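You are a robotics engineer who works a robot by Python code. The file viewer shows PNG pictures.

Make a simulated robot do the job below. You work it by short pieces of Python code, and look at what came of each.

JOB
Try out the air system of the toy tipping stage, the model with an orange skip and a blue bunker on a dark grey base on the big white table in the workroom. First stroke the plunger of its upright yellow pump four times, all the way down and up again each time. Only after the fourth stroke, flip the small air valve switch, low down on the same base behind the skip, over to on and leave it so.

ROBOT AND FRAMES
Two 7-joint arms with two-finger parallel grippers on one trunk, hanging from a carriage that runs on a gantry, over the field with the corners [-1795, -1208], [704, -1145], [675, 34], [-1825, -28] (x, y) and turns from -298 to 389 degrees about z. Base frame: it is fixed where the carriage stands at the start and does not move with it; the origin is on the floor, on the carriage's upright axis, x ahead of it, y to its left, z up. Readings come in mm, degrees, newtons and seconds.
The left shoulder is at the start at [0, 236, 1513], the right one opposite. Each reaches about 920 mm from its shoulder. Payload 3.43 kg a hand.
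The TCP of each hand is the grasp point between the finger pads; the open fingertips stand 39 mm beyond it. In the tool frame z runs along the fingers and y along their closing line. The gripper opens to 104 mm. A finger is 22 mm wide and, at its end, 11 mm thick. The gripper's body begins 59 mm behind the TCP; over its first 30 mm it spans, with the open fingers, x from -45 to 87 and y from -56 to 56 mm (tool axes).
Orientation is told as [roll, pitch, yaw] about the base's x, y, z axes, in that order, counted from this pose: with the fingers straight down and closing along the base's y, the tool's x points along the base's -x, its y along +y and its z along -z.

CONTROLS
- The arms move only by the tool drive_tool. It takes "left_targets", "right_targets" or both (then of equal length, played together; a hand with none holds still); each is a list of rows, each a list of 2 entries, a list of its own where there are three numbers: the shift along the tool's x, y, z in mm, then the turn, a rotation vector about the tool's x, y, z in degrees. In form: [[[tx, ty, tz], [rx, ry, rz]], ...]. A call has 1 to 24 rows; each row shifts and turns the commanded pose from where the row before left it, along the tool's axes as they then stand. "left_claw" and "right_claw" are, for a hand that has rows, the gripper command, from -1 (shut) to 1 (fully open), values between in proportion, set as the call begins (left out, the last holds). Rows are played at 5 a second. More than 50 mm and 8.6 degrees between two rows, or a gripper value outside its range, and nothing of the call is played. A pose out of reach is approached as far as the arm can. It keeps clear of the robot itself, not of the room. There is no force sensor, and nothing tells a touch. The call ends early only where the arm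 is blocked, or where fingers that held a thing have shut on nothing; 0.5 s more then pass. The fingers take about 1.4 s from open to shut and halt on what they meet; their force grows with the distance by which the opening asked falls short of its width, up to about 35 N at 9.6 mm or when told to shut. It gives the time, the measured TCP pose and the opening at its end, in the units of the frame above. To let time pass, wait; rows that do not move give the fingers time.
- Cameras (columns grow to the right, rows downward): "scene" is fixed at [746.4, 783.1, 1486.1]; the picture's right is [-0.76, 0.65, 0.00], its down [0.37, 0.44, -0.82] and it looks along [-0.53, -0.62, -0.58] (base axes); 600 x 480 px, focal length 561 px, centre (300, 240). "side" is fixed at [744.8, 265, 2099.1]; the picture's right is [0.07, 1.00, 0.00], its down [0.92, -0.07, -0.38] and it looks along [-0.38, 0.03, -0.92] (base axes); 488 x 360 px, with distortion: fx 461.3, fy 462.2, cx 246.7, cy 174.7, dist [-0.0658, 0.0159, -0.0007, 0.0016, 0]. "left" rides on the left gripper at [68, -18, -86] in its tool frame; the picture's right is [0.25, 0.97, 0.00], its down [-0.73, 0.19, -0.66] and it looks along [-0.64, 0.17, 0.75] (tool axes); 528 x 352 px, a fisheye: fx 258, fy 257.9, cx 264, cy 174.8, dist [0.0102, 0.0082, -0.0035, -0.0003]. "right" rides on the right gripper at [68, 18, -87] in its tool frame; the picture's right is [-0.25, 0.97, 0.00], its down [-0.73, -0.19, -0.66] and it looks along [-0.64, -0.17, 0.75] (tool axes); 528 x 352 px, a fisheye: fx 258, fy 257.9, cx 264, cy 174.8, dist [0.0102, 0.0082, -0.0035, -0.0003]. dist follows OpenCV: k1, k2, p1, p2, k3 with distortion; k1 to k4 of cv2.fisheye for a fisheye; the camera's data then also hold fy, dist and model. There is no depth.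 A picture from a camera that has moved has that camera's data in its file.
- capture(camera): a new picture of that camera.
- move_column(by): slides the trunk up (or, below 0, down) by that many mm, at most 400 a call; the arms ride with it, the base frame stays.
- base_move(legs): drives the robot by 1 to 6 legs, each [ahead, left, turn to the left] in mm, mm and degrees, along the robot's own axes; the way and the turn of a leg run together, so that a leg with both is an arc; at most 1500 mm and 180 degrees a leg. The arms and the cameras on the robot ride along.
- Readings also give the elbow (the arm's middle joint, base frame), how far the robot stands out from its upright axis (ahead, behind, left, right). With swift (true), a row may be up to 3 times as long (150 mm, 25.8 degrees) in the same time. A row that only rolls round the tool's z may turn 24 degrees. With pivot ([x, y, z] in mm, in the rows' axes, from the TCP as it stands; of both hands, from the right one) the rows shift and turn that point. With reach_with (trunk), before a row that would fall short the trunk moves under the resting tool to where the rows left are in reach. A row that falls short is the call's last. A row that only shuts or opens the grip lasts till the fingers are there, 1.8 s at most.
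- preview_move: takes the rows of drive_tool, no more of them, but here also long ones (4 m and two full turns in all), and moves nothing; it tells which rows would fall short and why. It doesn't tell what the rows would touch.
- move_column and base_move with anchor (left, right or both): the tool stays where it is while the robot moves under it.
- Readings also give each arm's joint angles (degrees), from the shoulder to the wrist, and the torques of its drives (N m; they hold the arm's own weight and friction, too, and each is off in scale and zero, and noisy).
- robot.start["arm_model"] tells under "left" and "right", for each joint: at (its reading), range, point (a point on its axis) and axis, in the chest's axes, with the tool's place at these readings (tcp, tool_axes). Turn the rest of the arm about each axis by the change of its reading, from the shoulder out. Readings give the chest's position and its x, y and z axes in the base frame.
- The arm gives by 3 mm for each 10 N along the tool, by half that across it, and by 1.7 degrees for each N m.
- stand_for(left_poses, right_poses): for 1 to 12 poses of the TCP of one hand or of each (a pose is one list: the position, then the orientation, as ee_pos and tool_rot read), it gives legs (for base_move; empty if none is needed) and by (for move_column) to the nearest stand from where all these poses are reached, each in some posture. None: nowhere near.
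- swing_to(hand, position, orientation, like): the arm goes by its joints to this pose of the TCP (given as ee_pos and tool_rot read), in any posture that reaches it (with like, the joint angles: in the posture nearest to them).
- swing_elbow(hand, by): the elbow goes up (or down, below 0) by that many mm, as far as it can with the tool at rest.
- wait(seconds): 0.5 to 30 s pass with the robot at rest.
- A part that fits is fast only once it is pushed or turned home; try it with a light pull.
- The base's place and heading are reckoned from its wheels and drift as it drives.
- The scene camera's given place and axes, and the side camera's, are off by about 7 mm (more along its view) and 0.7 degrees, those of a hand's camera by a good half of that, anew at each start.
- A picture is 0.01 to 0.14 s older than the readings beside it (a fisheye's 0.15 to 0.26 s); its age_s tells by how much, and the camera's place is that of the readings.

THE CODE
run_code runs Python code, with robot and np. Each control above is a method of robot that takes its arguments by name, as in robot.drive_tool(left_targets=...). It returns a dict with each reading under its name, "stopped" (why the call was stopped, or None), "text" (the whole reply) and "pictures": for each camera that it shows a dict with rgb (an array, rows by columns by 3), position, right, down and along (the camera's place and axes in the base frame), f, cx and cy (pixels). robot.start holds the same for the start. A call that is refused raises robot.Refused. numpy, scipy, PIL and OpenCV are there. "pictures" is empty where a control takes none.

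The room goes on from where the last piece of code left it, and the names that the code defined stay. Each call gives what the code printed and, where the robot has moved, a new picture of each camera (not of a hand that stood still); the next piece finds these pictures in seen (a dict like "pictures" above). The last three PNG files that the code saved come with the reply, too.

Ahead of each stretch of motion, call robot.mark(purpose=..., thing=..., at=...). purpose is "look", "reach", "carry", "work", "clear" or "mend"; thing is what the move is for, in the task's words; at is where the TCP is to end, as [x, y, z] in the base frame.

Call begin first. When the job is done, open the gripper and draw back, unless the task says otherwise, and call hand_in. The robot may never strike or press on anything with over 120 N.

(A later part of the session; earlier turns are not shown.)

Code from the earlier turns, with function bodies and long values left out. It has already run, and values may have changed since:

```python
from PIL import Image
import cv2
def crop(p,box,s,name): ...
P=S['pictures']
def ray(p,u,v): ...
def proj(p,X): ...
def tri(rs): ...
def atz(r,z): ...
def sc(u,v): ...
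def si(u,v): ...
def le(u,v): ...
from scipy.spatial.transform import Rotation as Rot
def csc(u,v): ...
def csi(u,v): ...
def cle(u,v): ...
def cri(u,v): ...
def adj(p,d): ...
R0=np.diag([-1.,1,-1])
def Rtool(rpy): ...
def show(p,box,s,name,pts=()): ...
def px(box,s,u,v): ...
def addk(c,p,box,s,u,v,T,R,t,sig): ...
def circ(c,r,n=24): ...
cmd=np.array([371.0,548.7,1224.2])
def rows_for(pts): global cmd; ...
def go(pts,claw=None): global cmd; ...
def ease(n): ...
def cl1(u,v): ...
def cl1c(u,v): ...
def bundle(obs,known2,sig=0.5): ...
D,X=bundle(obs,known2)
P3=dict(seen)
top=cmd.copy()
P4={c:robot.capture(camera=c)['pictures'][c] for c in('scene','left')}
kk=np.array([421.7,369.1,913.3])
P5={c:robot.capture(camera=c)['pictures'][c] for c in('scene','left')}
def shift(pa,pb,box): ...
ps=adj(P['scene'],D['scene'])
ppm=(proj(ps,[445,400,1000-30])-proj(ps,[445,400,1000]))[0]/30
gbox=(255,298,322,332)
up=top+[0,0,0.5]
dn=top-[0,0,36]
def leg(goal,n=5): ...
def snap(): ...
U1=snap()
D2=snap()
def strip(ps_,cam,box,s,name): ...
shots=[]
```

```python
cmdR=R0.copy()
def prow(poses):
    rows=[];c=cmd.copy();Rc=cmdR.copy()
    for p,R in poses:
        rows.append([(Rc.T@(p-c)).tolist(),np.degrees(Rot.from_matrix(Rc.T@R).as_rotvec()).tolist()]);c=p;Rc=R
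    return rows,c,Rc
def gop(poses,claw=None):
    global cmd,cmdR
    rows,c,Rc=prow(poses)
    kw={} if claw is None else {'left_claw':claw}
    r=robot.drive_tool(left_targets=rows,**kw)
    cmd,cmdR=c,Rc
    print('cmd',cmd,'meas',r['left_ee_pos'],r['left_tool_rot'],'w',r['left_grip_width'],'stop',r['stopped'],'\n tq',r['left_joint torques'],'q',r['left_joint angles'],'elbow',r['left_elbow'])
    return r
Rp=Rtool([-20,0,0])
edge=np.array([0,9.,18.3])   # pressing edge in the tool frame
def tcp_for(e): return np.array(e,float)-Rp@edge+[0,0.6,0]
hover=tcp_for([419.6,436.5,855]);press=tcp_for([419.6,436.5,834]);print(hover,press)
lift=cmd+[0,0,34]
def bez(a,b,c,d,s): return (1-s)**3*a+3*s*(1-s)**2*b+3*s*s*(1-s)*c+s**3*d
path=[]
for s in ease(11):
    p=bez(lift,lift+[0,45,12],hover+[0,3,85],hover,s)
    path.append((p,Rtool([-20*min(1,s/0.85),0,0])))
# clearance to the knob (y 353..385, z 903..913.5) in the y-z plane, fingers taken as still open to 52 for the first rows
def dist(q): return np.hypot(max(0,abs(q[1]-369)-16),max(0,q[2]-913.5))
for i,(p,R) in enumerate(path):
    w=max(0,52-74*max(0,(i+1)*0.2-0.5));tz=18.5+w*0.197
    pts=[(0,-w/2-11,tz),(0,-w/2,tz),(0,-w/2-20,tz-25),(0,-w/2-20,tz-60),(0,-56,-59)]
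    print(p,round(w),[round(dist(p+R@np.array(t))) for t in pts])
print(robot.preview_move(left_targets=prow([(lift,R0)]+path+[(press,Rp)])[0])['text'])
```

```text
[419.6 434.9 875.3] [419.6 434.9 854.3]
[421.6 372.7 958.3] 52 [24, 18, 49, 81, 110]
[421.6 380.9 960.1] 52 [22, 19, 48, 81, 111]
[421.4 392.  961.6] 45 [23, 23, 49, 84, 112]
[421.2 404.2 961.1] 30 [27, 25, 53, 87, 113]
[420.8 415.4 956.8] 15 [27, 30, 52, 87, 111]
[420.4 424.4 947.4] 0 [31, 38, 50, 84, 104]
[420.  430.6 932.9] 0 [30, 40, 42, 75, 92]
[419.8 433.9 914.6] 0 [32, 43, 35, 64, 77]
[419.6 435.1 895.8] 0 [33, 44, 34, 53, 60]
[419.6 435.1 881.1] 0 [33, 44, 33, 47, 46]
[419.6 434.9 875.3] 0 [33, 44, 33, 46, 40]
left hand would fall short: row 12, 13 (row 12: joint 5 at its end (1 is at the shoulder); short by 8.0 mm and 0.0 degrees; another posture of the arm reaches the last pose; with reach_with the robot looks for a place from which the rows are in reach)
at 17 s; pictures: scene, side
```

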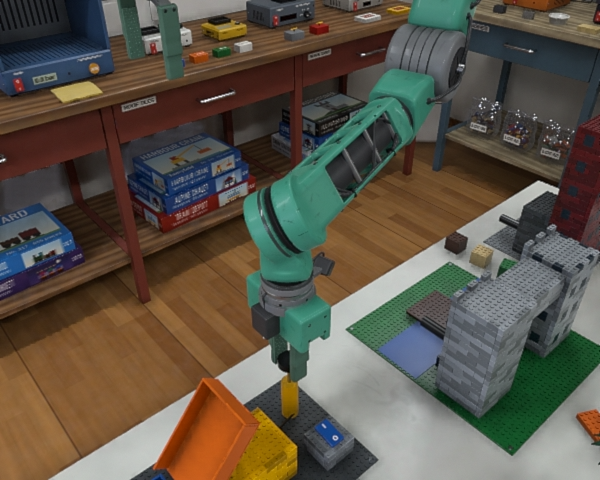

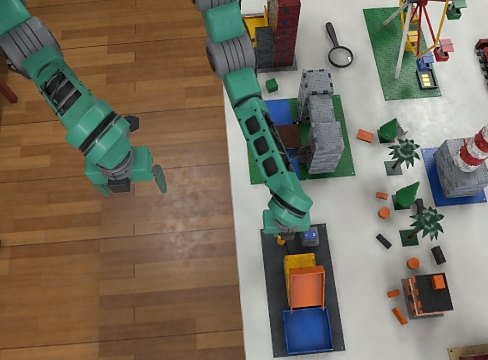

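```python
for roll,pitch in [(-15,0),(-12,0),(-15,-5),(-15,-10),(-18,-10),(-15,5),(-15,10),(-18,-15)]:
    Rp=Rtool([roll,pitch,0])
    pr_=np.array([419.6,436.5,830])-Rp@np.array([0,9,18.3])
    t=robot.preview_move(left_targets=prow([(lift,R0),(pr_+[0,0,60],Rp),(pr_,Rp)])[0])['text']
    print(roll,pitch,np.round(Rp[:,2],2).tolist(),t[:140])
```

```text
-15 0 [0.0, -0.26, -0.97] left hand would fall short: row 3 (row 3: joint 5 at its end (1 is at the shoulder); short by 9.0 mm and 0.0 degrees; another posture of the
-12 0 [0.0, -0.21, -0.98] every row is in reach
-15 -5 [0.08, -0.26, -0.96] left hand would fall short: row 3 (row 3: joint 3, 5 at its end (1 is at the shoulder); short by 42.0 mm and 1.0 degrees; another posture of
-15 -10 [0.17, -0.26, -0.95] left hand would fall short: row 2, 3 (row 2: joint 5 at its end (1 is at the shoulder); short by 13.0 mm and 3.0 degrees; another posture of
-18 -10 [0.17, -0.31, -0.94] left hand would fall short: row 2, 3 (row 2: joint 5 at its end (1 is at the shoulder); short by 16.0 mm and 4.0 degrees; another posture of
-15 5 [-0.08, -0.26, -0.96] every row is in reach
-15 10 [-0.17, -0.26, -0.95] every row is in reach
-18 -15 [0.25, -0.31, -0.92] left hand would fall short: row 2, 3 (row 2: joint 5 at its end (1 is at the shoulder); short by 27.0 mm and 8.0 degrees; another posture of
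at 17 s; pictures: scene, side
```

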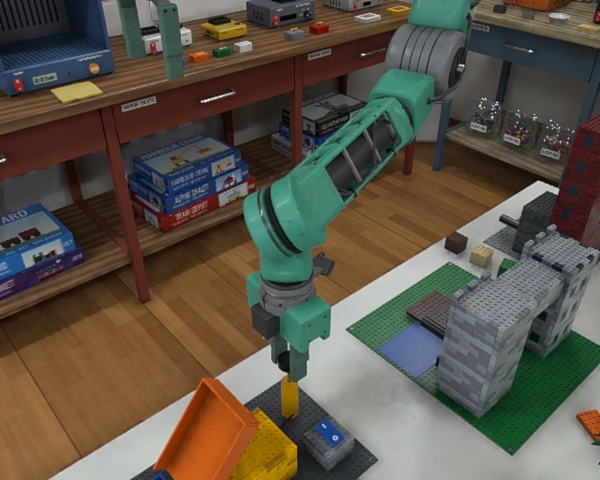

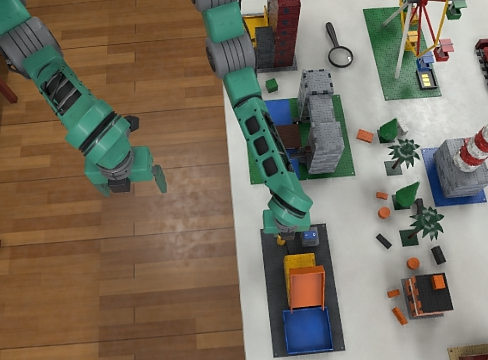

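```python
ang=np.array([-14,2.5,0]);Rp=Rtool(ang)
hover=tcp_for([419.3,436.5,856]);press=tcp_for([419.3,436.5,829]);print(hover,press)
path=[(bez(lift,lift+[0,45,12],hover+[0,3,85],hover,s),Rtool(ang*min(1,s/0.85))) for s in ease(11)]
t=robot.preview_move(left_targets=prow([(lift,R0)]+path+[(press,Rp)])[0])['text'];print(t)
if t.startswith('every row'):
    robot.mark(purpose='clear',thing='plunger of the yellow pump',at=lift.tolist())
    a=cmd.copy()
    r=gop([(a,R0)],claw=-0.05)
    assert r['left_grip_width']>44
    r=gop([(a+(lift-a)*s,R0) for s in ease(4)])
    robot.mark(purpose='reach',thing='air valve switch',at=hover.tolist())
    r6=gop(path,claw=-1)
    P6=snap()
    tips=[cmd-[0,.6,0]+Rp@np.array([a,b,18.5]) for a in(-11,11) for b in(-11,0,11)]
    rk=[X[n] for n in('I','O','rk_mm','rk_pm','rk_mp','rk_pp')]
    show(adj(P6['scene'],D['scene']),(260,330,380,470),7,'a.png',tips+rk)
    show(adj(P6['left'],D['left']),(190,50,330,190),7,'b.png',tips+rk)
```

```text
[420.2 432.8 875.9] [420.2 432.8 848.9]
every row is in reach
cmd [421.6 369.6 923.5] meas [423.9, 370.7, 924.1] [-0.1, 0.1, 0.0] w 49.2 stop None 
 tq [-1.9, 12.38, 11.67, 7.19, 0.07, 0.14, -0.02] q [17.7, -5.7, 24.4, 66.1, 148.2, 102.4, 130.5] elbow [69.0, 258.2, 1210.3]
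cmd [421.6 369.6 957.5] meas [422.1, 370.5, 958.5] [-0.1, 0.1, 0.0] w 49.2 stop None 
 tq [-1.29, 12.96, 11.64, 6.8, 0.08, 0.06, -0.01] q [17.6, -8.1, 27.9, 69.9, 145.0, 109.0, 127.4] elbow [64.6, 256.8, 1214.7]
cmd [420.2 432.8 875.9] meas [421.9, 433.8, 877.8] [-14.0, 2.6, -0.2] w 0.1 stop None 
 tq [-1.36, 15.94, 11.74, 6.59, 0.35, 0.28, 0.06] q [30.0, 13.9, 14.3, 44.8, 160.4, 99.2, 117.3] elbow [129.7, 310.1, 1229.7]
at 22 s; pictures: scene, left, side, a.png, b.png
```

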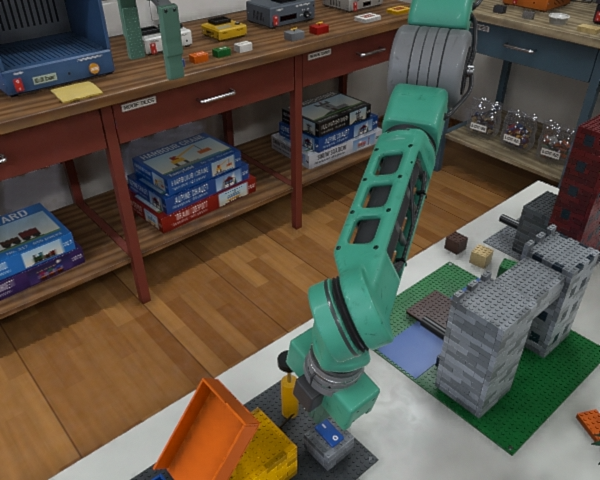

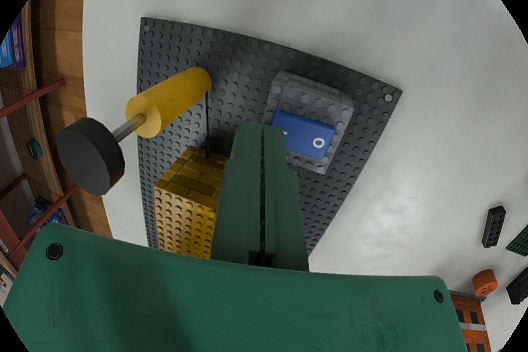

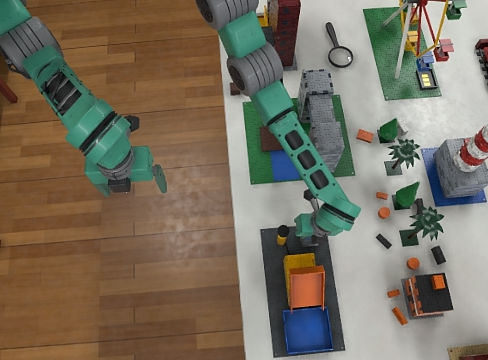

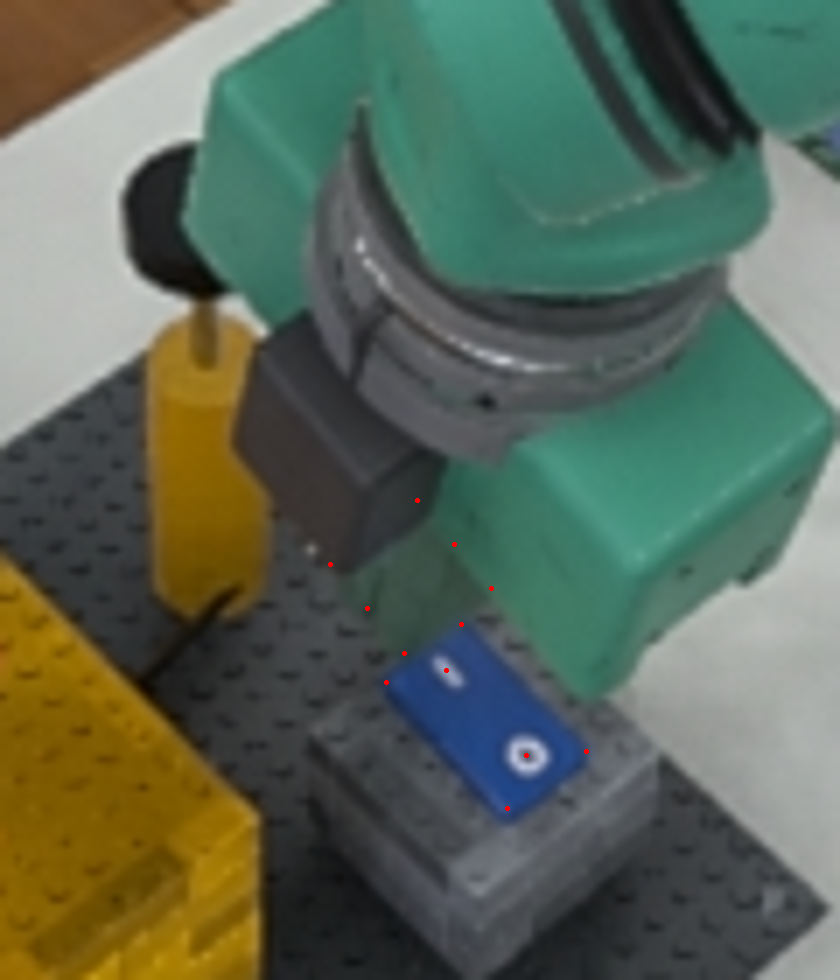

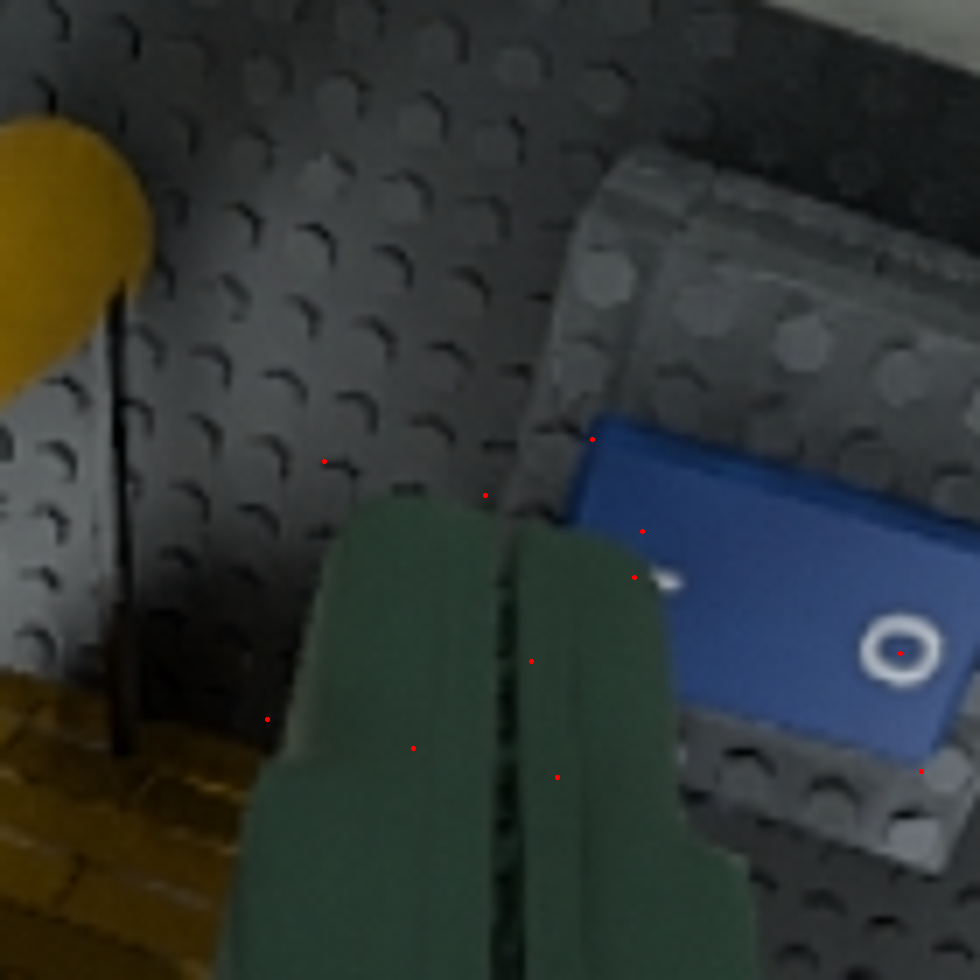

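```python
a=cmd.copy();g=a+[-1,-1.3,-23]
robot.mark(purpose='work',thing='air valve switch',at=g.tolist())
poses=[(a+np.array([-1*f,-1.3*f,-d]),Rp) for f,d in[(.3,3),(.7,8),(1,13),(1,17),(1,20),(1,22),(1,23)]]
r7=gop(poses);P7=snap()
show(adj(P7['scene'],D['scene']),(260,330,380,470),7,'a.png',rk)
show(adj(P7['left'],D['left']),(220,70,360,210),7,'b.png',rk)
```

```text
cmd [419.2 431.5 852.9] meas [420.9, 431.4, 858.4] [-14.2, 2.7, -0.1] w 0.1 stop None 
 tq [-0.29, 14.74, 9.03, 4.4, -0.2, -3.02, 0.02] q [29.9, 16.8, 11.4, 41.5, 162.4, 94.9, 118.7] elbow [134.7, 312.4, 1231.1]
at 25 s; pictures: scene, left, side, a.png, b.png
```

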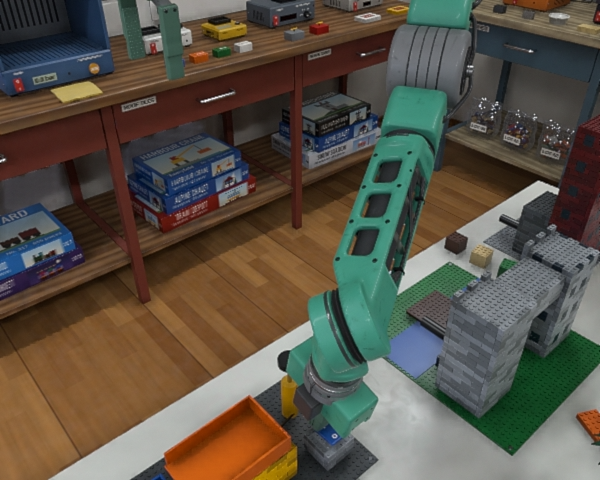

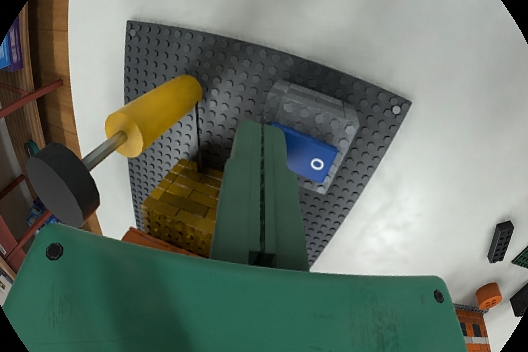

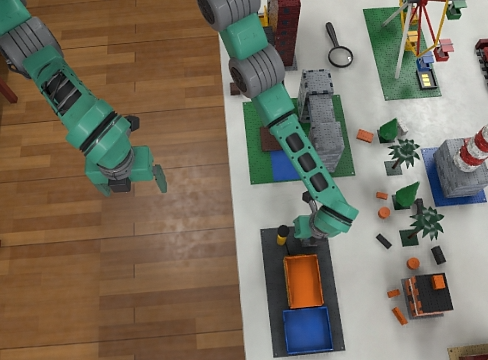

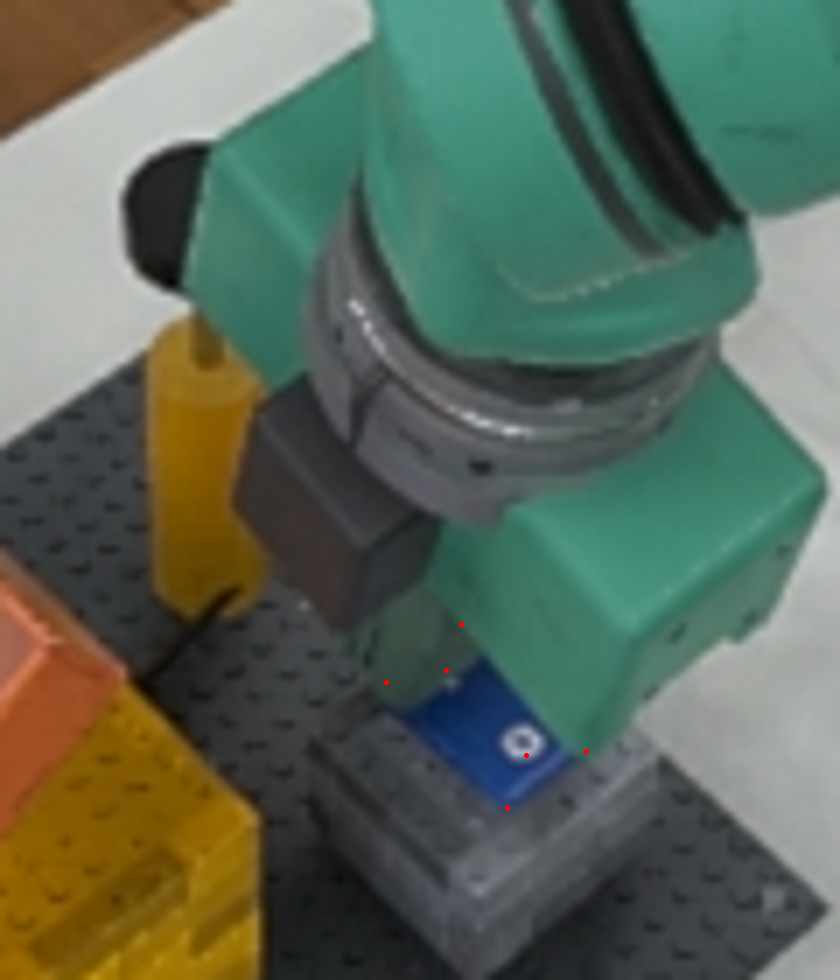

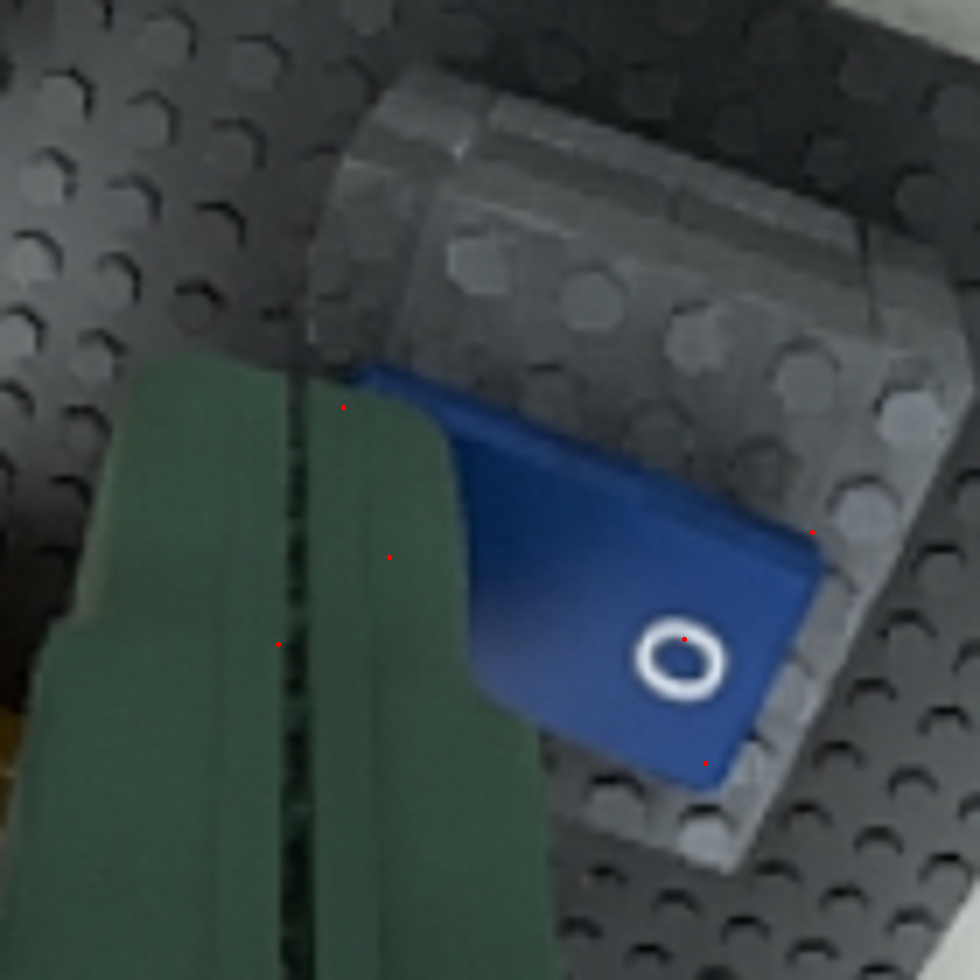

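```python
a=cmd.copy();g=a+[-3,14,105]
robot.mark(purpose='clear',thing='air valve switch',at=g.tolist())
r8=gop([(a+(g-a)*s,Rp) for s in ease(6)]);P8=snap()
strip([P,P8],'scene',(295,410,360,475),8,'a.png')
show(adj(P8['left'],D['left']),(230,30,350,130),8,'b.png',rk)
```

```text
cmd [416.2 445.5 957.9] meas [416.0, 445.6, 959.7] [-13.9, 2.5, -0.2] w 0.1 stop None 
 tq [-1.38, 16.12, 12.32, 6.68, 0.25, 0.48, -0.03] q [31.5, 4.3, 25.4, 56.6, 150.9, 117.9, 109.1] elbow [108.3, 304.1, 1228.8]
at 26 s; pictures: scene, left, side, a.png, b.png
```

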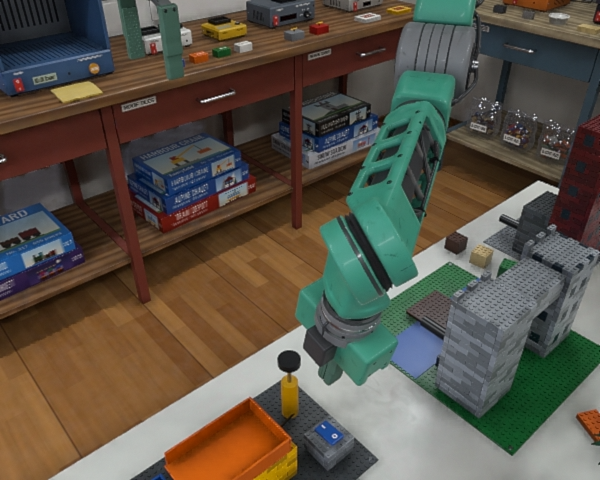

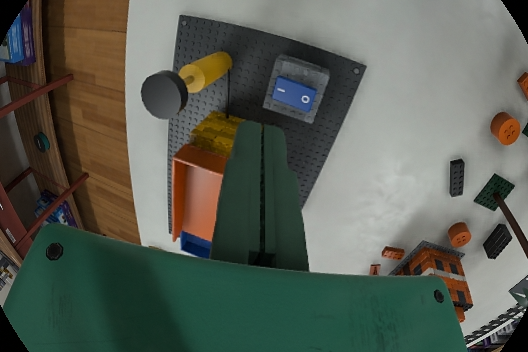

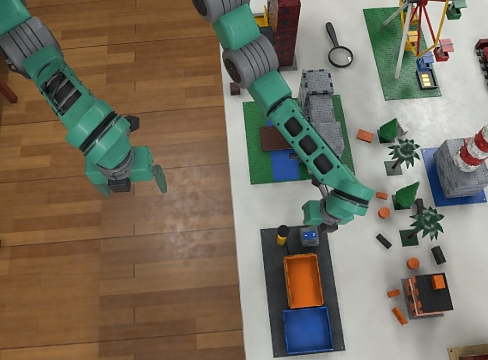

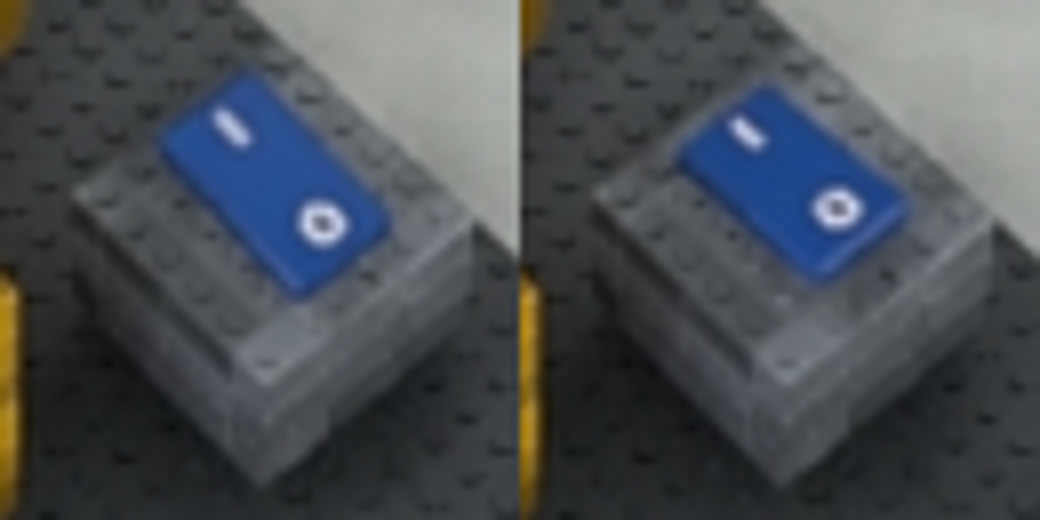

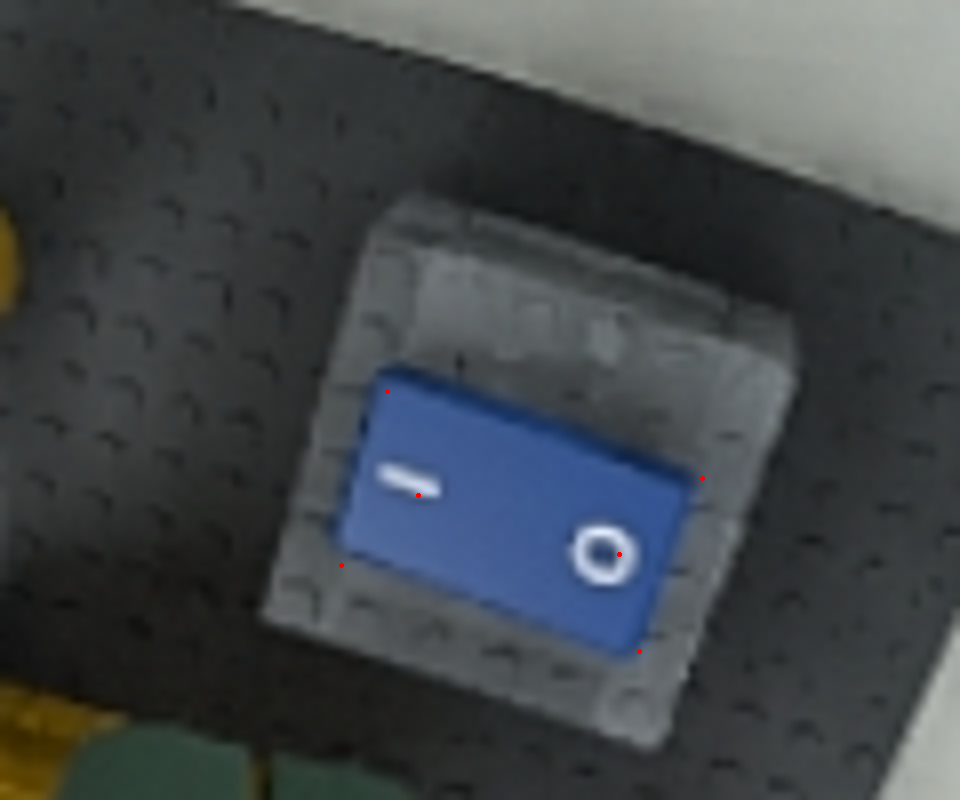

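```python
a=cmd.copy();g=np.array([405,460,1130.])
robot.mark(purpose='clear',thing='air valve switch',at=g.tolist())
r9=gop([(a+(g-a)*s,Rtool(ang*(1-s))) for s in ease(8)],claw=1);P9=snap()
strip([P,P9],'scene',(230,335,380,480),4,'a.png')
```

```text
cmd [ 405.  460. 1130.] meas [404.5, 460.5, 1130.9] [-0.1, 0.1, 0.1] w 104.0 stop None 
 tq [-1.04, 14.14, 12.77, 6.78, 0.07, 0.13, -0.03] q [29.1, -10.6, 48.1, 73.4, 122.9, 144.4, 93.8] elbow [84.6, 282.6, 1247.9]
at 28 s; pictures: scene, left, side, a.png
```

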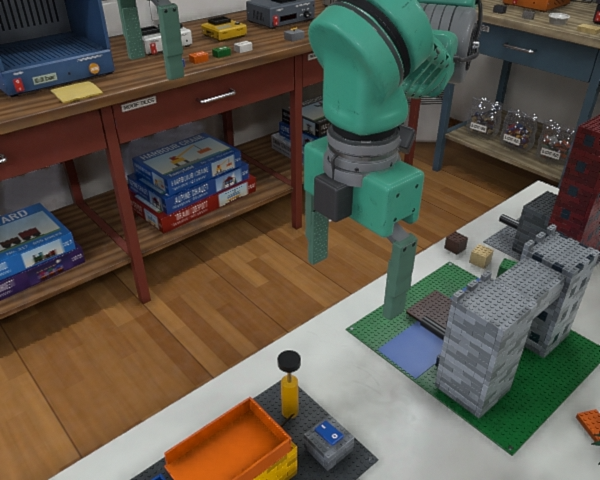

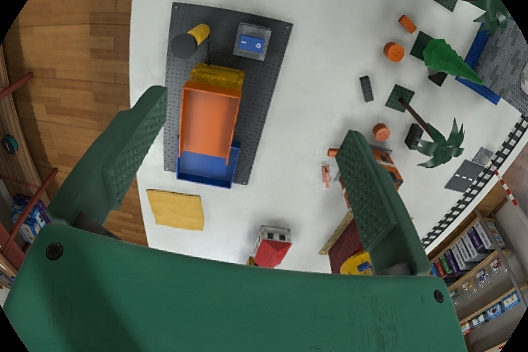

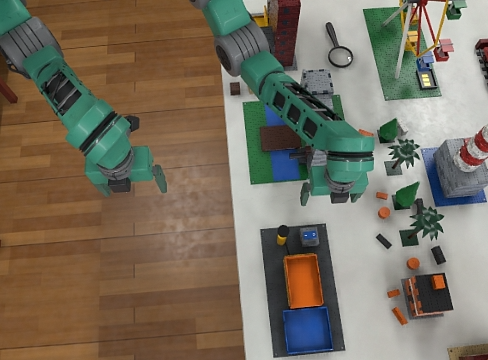

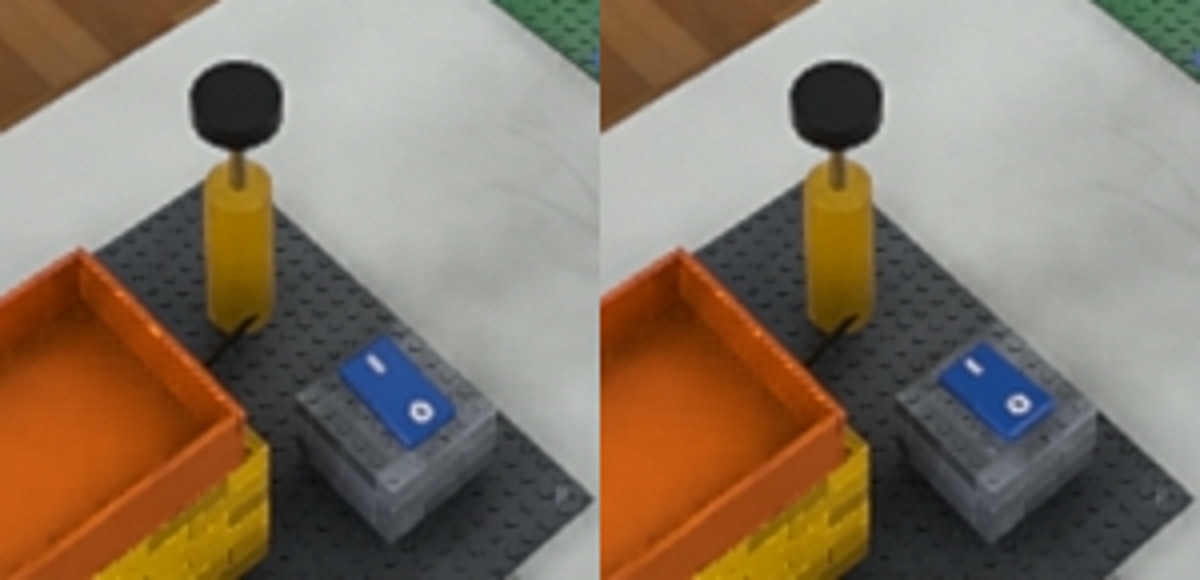

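Request:
hand_in()

```text
Handed in.
```

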